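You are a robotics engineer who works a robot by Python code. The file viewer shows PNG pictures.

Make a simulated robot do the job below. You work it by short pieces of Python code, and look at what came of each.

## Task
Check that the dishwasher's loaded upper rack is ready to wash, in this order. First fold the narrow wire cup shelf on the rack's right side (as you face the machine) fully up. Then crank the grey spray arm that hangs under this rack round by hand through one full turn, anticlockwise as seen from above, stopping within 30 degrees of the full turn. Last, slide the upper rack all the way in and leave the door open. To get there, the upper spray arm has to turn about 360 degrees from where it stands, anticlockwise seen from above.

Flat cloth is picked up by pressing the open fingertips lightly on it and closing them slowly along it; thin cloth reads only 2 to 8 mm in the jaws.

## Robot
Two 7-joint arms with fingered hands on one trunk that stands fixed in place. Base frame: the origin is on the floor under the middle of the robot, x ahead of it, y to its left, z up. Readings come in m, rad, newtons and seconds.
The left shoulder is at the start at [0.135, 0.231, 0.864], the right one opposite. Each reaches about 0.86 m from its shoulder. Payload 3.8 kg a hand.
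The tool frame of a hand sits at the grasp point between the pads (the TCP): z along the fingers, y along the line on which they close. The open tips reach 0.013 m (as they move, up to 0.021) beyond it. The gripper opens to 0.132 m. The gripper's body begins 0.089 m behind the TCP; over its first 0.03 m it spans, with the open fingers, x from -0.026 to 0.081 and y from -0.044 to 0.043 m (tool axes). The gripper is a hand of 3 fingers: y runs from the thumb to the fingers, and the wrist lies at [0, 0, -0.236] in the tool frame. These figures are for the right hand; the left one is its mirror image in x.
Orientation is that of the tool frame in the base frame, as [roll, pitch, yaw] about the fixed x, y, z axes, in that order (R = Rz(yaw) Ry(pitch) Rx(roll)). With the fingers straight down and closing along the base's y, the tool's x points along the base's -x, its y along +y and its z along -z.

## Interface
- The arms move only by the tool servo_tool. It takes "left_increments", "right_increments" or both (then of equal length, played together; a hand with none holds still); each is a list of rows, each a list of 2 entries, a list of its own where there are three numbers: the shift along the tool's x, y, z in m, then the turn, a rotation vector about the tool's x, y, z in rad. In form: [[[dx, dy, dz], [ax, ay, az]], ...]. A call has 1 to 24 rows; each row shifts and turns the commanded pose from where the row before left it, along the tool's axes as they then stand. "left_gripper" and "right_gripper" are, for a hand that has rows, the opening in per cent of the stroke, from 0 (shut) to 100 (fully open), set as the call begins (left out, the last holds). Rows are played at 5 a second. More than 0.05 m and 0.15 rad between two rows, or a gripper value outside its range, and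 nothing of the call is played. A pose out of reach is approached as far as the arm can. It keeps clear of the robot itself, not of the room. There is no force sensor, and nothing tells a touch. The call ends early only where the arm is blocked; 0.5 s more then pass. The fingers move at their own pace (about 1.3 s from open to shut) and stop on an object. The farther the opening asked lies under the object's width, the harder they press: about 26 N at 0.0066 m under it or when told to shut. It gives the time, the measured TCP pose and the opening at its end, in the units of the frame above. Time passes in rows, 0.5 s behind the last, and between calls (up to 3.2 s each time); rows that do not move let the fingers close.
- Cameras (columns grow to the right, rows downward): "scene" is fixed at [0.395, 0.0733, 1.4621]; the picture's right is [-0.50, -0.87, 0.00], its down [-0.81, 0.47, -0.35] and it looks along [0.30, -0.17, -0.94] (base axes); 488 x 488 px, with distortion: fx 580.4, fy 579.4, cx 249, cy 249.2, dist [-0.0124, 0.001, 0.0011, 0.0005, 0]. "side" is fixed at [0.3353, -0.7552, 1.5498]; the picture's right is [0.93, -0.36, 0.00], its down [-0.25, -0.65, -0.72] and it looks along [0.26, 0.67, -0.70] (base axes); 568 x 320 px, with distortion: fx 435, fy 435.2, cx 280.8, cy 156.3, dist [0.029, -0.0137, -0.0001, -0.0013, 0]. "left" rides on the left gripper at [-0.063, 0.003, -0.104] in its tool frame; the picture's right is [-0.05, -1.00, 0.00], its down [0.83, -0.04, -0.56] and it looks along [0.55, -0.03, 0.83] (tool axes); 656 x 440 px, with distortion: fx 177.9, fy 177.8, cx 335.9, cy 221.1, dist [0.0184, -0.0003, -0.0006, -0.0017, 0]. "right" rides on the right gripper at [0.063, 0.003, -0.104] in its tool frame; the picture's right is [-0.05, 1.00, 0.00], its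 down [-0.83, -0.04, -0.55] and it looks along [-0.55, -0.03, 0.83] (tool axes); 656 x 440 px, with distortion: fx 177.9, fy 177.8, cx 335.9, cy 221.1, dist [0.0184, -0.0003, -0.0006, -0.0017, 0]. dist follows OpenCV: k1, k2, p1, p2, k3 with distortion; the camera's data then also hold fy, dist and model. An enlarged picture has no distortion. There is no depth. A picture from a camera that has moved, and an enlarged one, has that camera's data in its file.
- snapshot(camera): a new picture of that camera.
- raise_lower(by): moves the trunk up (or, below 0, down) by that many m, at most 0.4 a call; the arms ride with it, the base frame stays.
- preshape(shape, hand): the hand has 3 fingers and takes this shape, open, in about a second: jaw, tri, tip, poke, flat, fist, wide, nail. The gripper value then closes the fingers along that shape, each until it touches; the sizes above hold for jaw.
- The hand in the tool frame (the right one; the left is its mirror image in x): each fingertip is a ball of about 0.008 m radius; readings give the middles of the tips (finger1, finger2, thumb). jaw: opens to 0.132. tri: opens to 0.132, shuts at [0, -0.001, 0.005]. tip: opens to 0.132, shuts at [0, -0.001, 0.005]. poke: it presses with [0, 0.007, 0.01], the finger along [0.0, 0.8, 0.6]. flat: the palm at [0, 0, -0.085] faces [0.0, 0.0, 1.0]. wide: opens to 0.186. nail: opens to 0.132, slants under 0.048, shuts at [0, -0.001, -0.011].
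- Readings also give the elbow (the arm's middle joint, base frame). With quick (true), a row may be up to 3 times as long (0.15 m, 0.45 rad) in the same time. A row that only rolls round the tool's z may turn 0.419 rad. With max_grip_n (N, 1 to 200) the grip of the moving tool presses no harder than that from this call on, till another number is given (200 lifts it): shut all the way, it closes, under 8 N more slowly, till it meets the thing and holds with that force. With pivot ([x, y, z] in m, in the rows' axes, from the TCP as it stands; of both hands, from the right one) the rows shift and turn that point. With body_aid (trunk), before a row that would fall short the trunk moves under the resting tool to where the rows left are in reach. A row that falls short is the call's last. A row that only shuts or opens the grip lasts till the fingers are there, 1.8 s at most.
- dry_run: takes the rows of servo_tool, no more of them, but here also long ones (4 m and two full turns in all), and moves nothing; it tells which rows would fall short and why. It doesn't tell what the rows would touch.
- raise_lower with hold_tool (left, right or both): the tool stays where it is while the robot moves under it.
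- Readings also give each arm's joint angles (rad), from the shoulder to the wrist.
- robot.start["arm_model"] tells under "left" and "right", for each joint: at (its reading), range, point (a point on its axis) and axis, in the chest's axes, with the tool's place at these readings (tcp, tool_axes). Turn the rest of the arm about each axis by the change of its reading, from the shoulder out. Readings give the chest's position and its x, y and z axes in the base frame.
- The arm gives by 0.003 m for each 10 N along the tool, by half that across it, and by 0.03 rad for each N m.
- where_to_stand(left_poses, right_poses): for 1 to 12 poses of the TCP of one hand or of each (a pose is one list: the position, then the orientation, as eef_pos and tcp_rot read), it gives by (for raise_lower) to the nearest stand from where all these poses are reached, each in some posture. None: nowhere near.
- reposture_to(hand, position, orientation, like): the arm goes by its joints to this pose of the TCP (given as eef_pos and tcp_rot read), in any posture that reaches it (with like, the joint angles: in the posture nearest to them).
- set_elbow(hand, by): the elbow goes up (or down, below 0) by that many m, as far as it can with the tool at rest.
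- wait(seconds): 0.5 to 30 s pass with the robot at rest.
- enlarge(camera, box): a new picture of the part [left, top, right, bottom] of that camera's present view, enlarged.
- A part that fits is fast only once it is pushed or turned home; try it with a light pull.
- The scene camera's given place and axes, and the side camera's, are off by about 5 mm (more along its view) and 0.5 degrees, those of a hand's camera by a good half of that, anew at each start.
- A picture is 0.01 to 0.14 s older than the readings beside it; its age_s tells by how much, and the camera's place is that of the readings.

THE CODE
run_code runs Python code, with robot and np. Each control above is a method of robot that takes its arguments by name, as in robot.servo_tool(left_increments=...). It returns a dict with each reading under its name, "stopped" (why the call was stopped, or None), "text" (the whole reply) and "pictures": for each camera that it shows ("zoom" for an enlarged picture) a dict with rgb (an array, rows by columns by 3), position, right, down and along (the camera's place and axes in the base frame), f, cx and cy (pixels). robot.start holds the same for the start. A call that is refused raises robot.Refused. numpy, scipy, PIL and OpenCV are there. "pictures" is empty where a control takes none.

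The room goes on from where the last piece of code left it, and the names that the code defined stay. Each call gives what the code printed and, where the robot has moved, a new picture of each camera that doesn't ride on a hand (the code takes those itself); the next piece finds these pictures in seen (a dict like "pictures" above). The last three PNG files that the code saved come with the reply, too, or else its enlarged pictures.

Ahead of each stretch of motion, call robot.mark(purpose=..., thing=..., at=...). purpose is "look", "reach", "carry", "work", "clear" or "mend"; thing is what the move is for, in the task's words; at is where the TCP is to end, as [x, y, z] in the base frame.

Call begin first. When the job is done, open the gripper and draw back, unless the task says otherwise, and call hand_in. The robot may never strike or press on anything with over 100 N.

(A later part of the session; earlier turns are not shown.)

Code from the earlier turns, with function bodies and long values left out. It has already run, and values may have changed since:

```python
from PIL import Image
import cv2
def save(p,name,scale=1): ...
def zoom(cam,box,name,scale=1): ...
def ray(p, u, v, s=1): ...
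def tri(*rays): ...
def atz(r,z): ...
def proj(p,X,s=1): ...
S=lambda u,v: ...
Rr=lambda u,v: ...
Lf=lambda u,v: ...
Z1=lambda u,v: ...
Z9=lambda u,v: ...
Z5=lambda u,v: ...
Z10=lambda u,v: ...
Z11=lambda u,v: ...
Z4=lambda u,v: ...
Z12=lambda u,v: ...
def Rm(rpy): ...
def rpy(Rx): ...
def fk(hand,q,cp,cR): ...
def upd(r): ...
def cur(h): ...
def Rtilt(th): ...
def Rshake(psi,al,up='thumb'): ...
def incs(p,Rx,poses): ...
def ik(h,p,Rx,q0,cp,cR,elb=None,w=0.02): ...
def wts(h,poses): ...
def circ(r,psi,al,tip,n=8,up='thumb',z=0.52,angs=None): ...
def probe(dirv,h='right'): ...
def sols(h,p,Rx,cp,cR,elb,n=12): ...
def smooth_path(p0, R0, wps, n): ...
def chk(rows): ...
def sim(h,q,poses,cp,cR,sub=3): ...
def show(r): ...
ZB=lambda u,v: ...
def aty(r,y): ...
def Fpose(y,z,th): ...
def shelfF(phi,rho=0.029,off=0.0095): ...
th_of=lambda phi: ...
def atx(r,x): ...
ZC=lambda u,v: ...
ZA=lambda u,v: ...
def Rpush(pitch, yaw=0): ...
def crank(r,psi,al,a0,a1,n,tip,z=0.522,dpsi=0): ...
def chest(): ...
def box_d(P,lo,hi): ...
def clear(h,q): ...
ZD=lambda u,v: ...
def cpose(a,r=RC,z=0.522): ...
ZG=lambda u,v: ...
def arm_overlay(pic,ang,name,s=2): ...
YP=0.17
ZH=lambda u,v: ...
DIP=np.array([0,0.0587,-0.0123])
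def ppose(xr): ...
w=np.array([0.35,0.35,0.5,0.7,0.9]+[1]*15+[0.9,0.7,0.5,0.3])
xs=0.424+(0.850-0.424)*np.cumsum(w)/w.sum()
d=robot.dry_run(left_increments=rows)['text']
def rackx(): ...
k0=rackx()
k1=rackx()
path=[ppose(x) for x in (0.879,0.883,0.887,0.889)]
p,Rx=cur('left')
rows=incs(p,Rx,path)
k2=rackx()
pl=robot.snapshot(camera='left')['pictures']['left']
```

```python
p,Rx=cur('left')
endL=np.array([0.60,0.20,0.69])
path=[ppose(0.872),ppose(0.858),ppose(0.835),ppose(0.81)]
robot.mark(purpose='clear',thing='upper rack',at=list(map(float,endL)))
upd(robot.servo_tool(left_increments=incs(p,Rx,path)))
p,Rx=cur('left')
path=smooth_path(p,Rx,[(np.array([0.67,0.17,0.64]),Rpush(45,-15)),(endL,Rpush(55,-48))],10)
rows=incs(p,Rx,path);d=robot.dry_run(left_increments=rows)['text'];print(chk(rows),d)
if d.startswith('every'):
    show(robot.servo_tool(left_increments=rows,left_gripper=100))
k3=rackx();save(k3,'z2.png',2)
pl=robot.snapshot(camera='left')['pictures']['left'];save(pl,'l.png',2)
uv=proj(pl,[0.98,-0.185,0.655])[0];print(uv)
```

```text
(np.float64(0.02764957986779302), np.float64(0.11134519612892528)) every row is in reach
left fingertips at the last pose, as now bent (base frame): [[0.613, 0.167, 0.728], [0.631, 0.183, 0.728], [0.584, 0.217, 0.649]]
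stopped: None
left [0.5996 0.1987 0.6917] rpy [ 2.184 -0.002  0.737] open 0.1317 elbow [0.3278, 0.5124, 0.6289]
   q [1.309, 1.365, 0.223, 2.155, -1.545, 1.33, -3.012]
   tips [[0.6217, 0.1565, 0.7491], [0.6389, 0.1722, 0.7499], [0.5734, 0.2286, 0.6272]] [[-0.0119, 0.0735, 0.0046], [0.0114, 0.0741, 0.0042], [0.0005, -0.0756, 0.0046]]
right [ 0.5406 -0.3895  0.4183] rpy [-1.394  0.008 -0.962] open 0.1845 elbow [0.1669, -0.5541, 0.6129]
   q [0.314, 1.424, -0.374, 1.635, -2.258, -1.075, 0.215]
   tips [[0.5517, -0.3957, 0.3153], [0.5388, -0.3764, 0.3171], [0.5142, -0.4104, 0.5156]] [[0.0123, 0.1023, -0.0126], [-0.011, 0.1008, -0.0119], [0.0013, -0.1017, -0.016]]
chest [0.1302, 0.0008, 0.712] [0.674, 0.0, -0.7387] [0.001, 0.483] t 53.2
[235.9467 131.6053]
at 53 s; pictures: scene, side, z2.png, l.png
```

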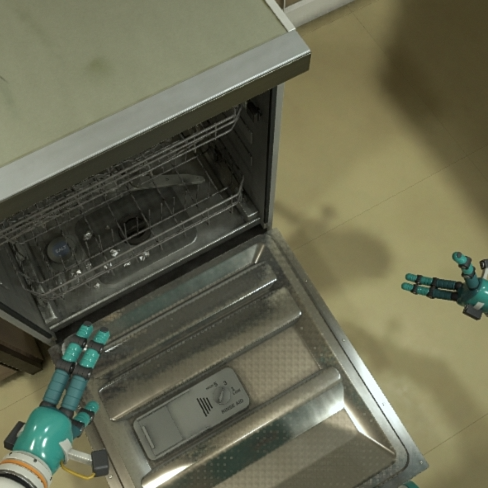

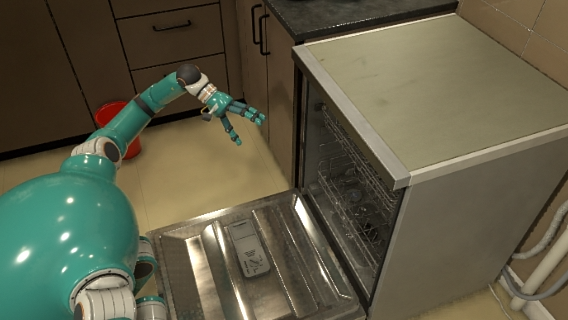

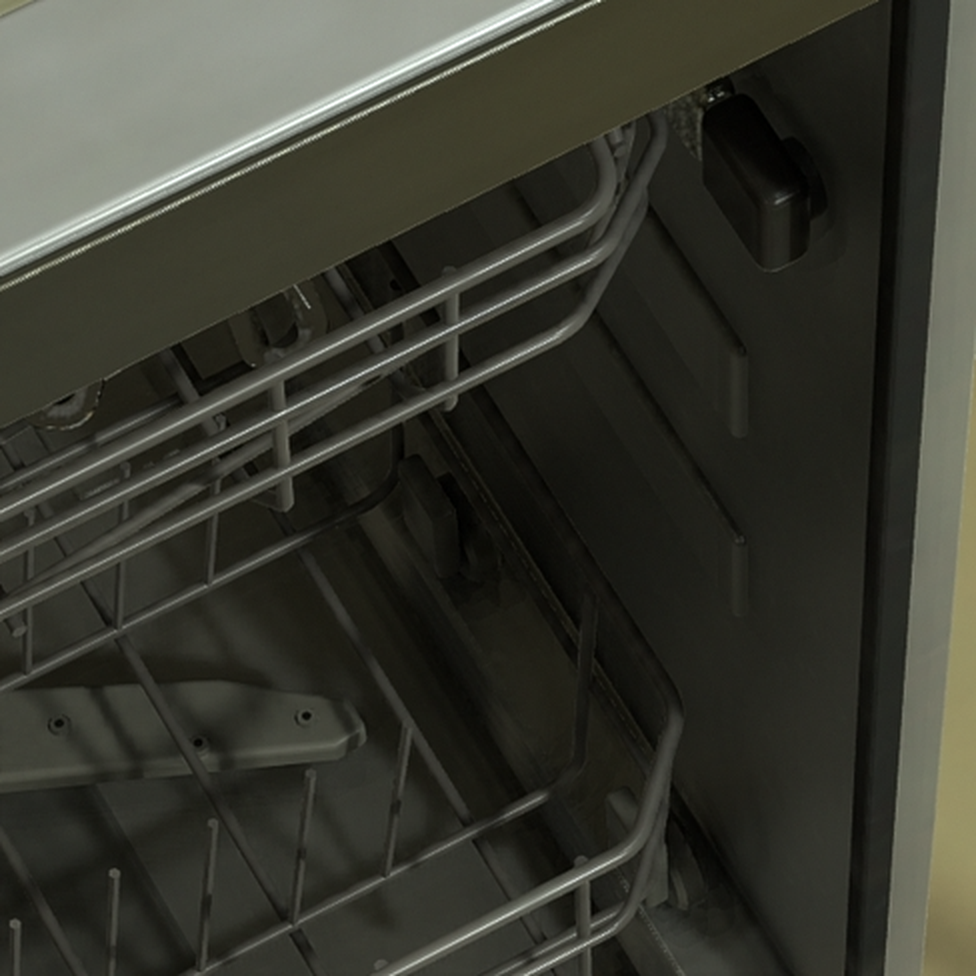

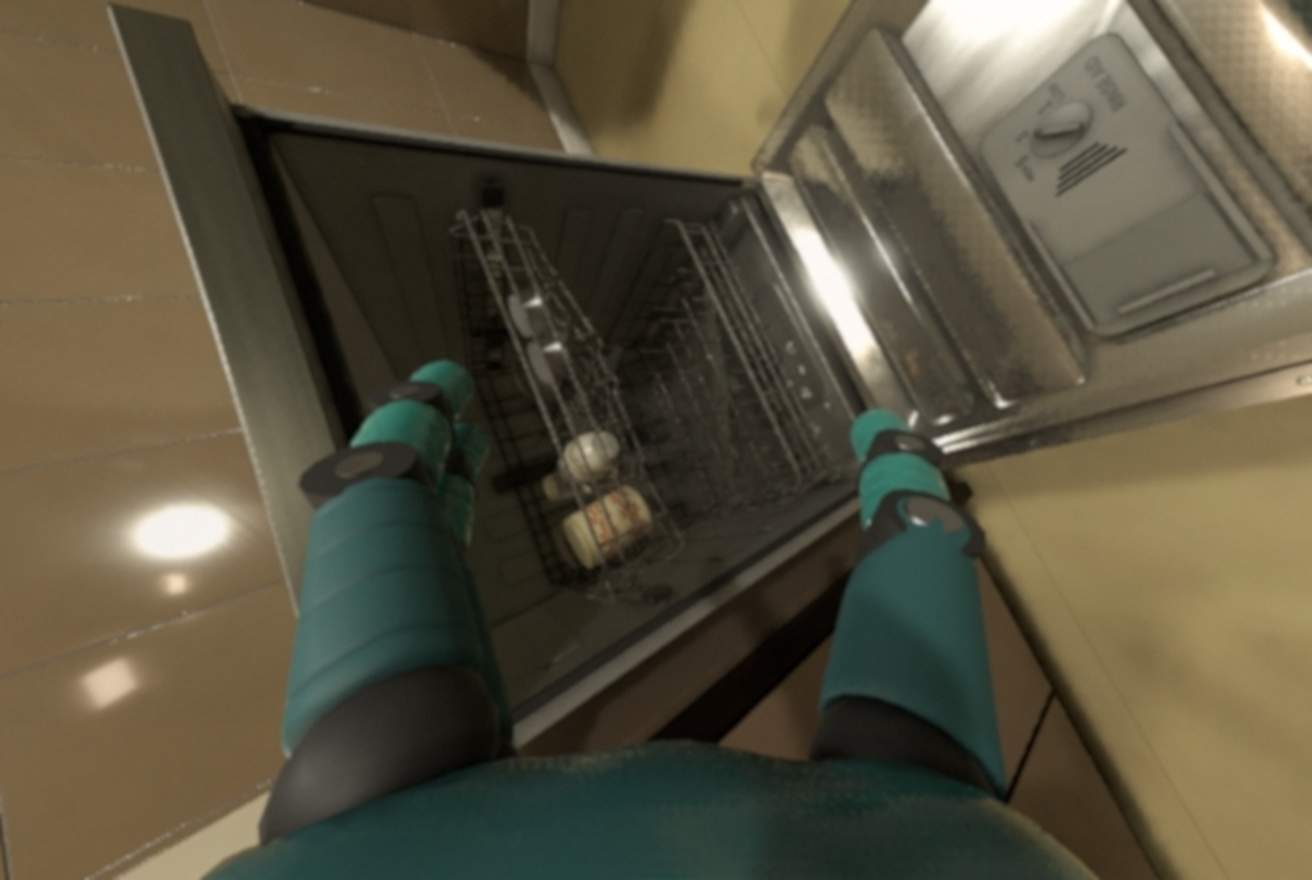

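```python
def bright(p,name,marks=(),s=2,g=0.55):
    im=cv2.resize(p['rgb'].astype(np.uint8),None,fx=s,fy=s,interpolation=cv2.INTER_LANCZOS4)
    im=np.clip(255*(im/255.0)**g*1.25,0,255).astype(np.uint8).copy()
    for X,c in marks:
        uv=proj(p,X,s)[0]
        if np.abs(uv).max()<5000: cv2.circle(im,tuple(int(x) for x in uv),4,c,1)
    Image.fromarray(im).save(name)
dx=0.438
m1=robot.enlarge(camera='left',box=[205,95,305,200])['pictures']['zoom']
bright(m1,'z1.png',[([x+dx,-0.189,0.676],(255,0,0)) for x in (0.491,0.525,0.559,0.593)]+[([x+dx,-0.150,0.646],(0,128,255)) for x in (0.491,0.525,0.559,0.593)])
m2=robot.enlarge(camera='left',box=[230,140,360,300])['pictures']['zoom']
bright(m2,'z2.png',[([0.470+dx,0.016,0.524],(255,0,0)),([0.683+dx,0.048,0.524],(255,0,0))])
m3=robot.enlarge(camera='right',box=[260,100,350,210])['pictures']['zoom']
bright(m3,'z3.png',[([0.470+dx,0.016,0.524],(255,0,0)),([0.683+dx,0.048,0.524],(255,0,0))])
```

```text
at 53 s; pictures: z1.png, z2.png, z3.png
```

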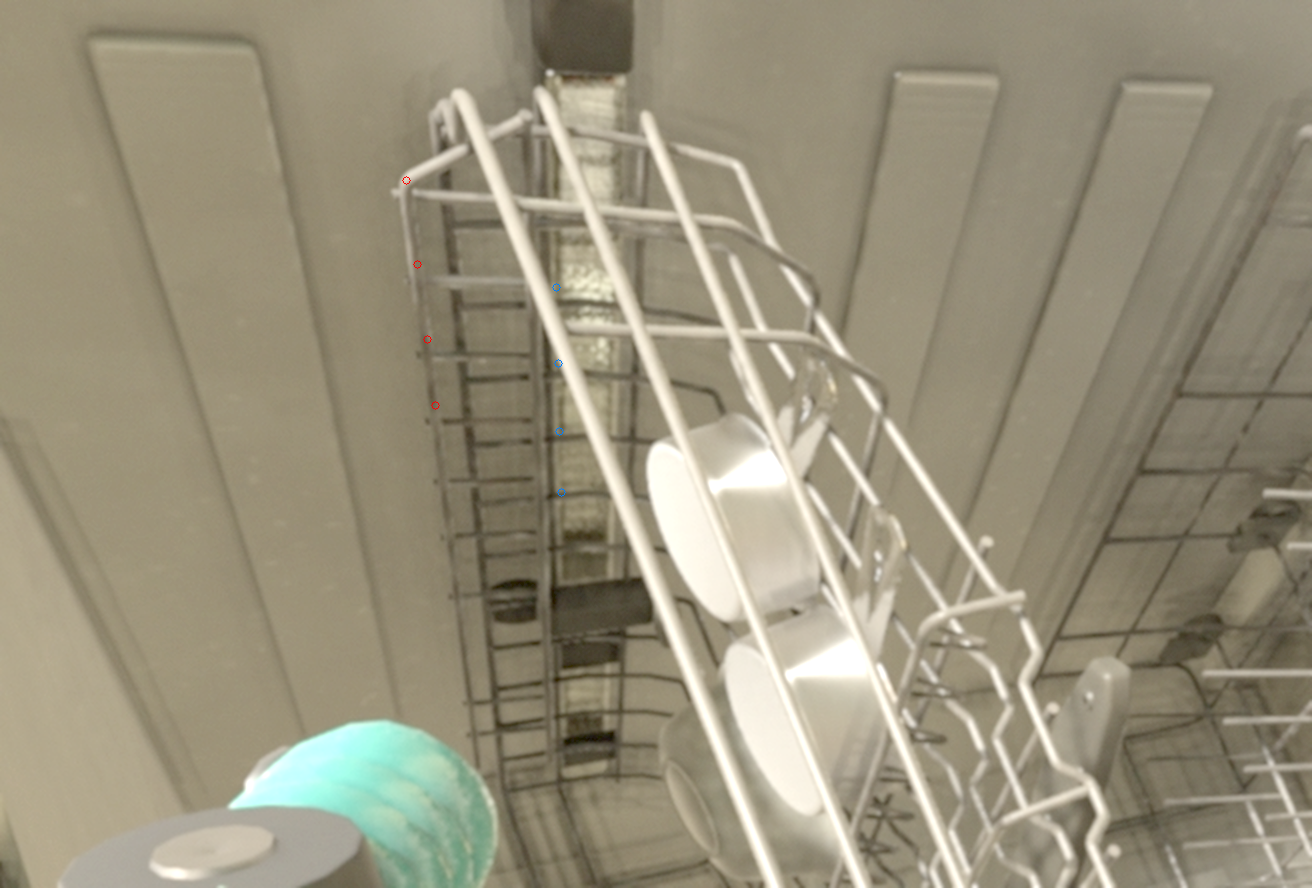

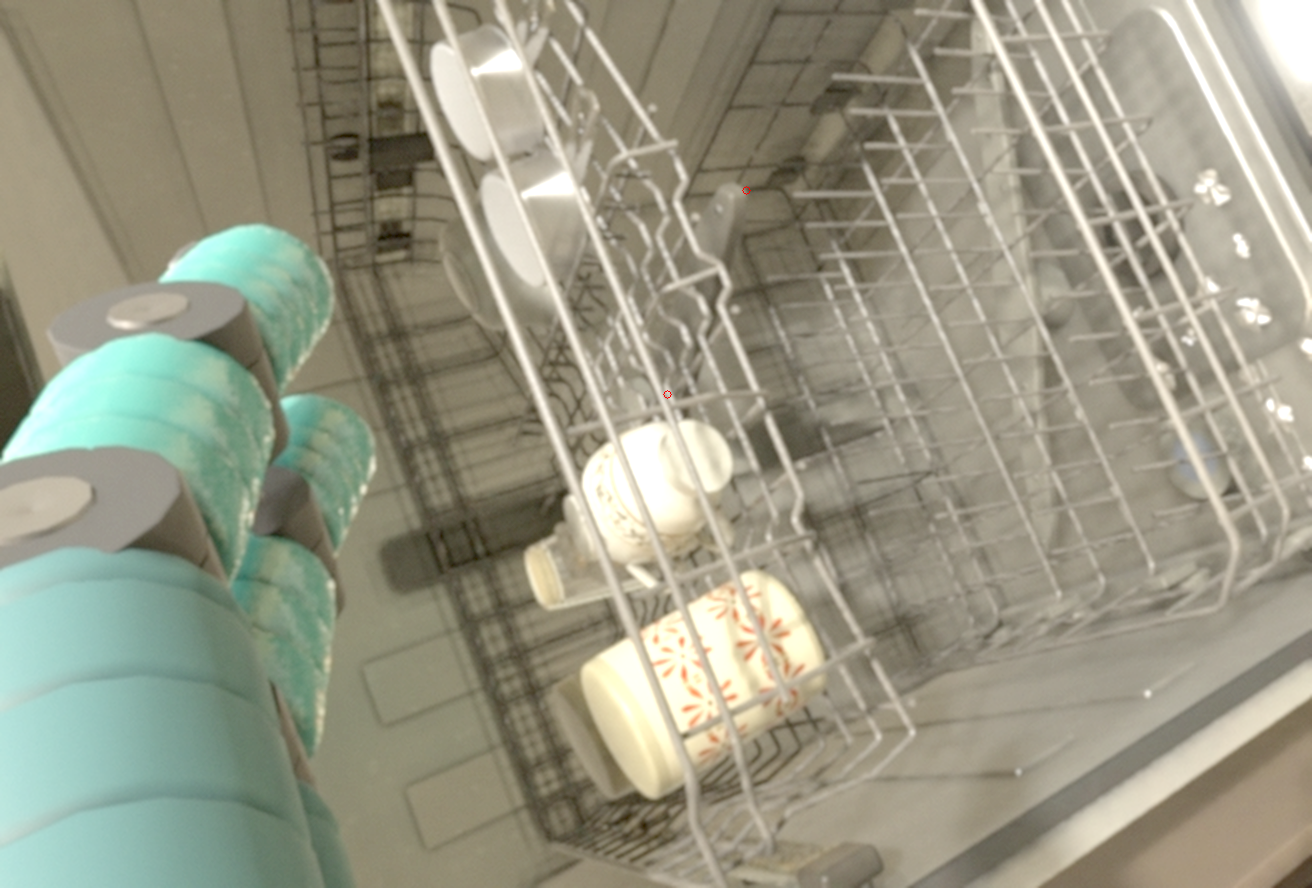

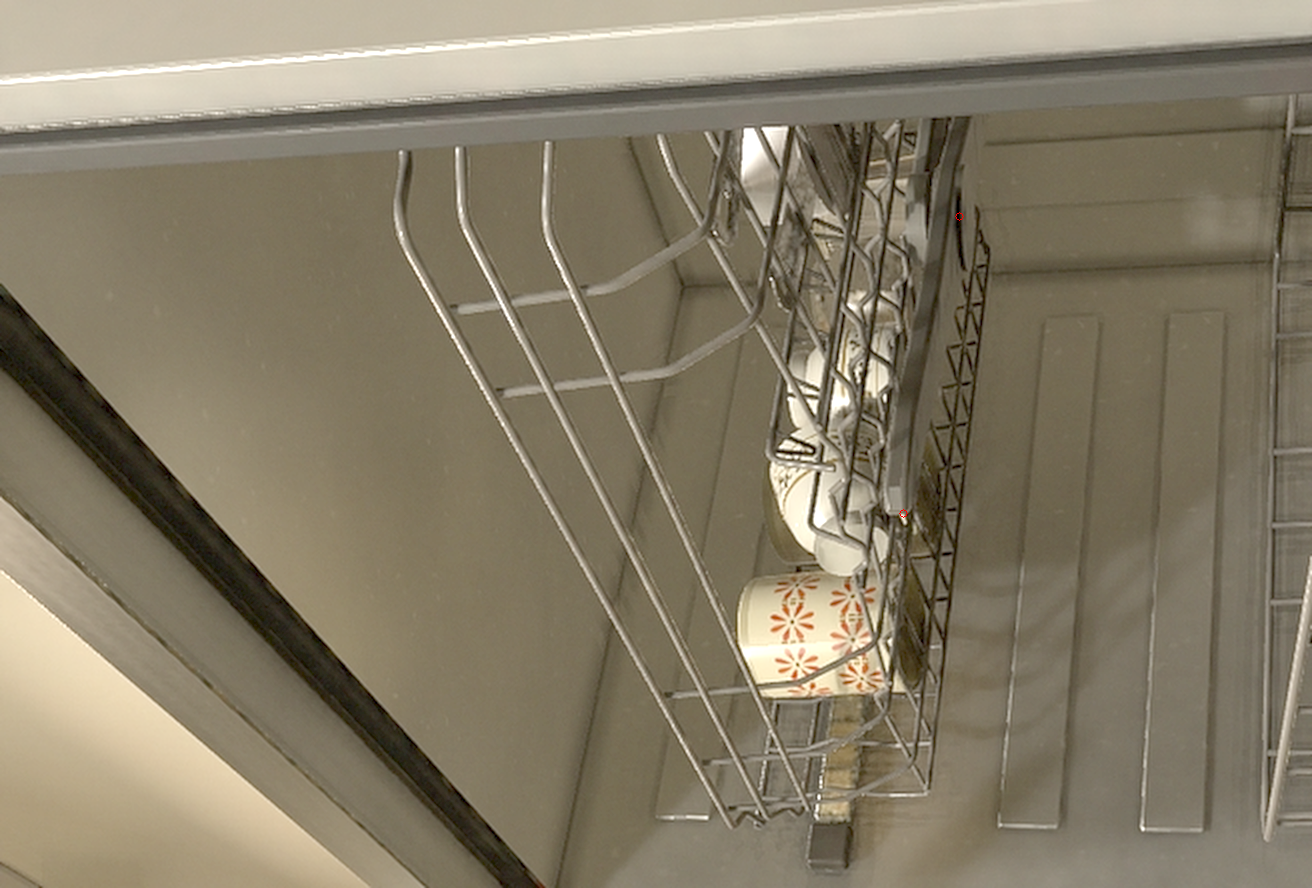

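Request:
hand_in()

```text
Handed in.
```

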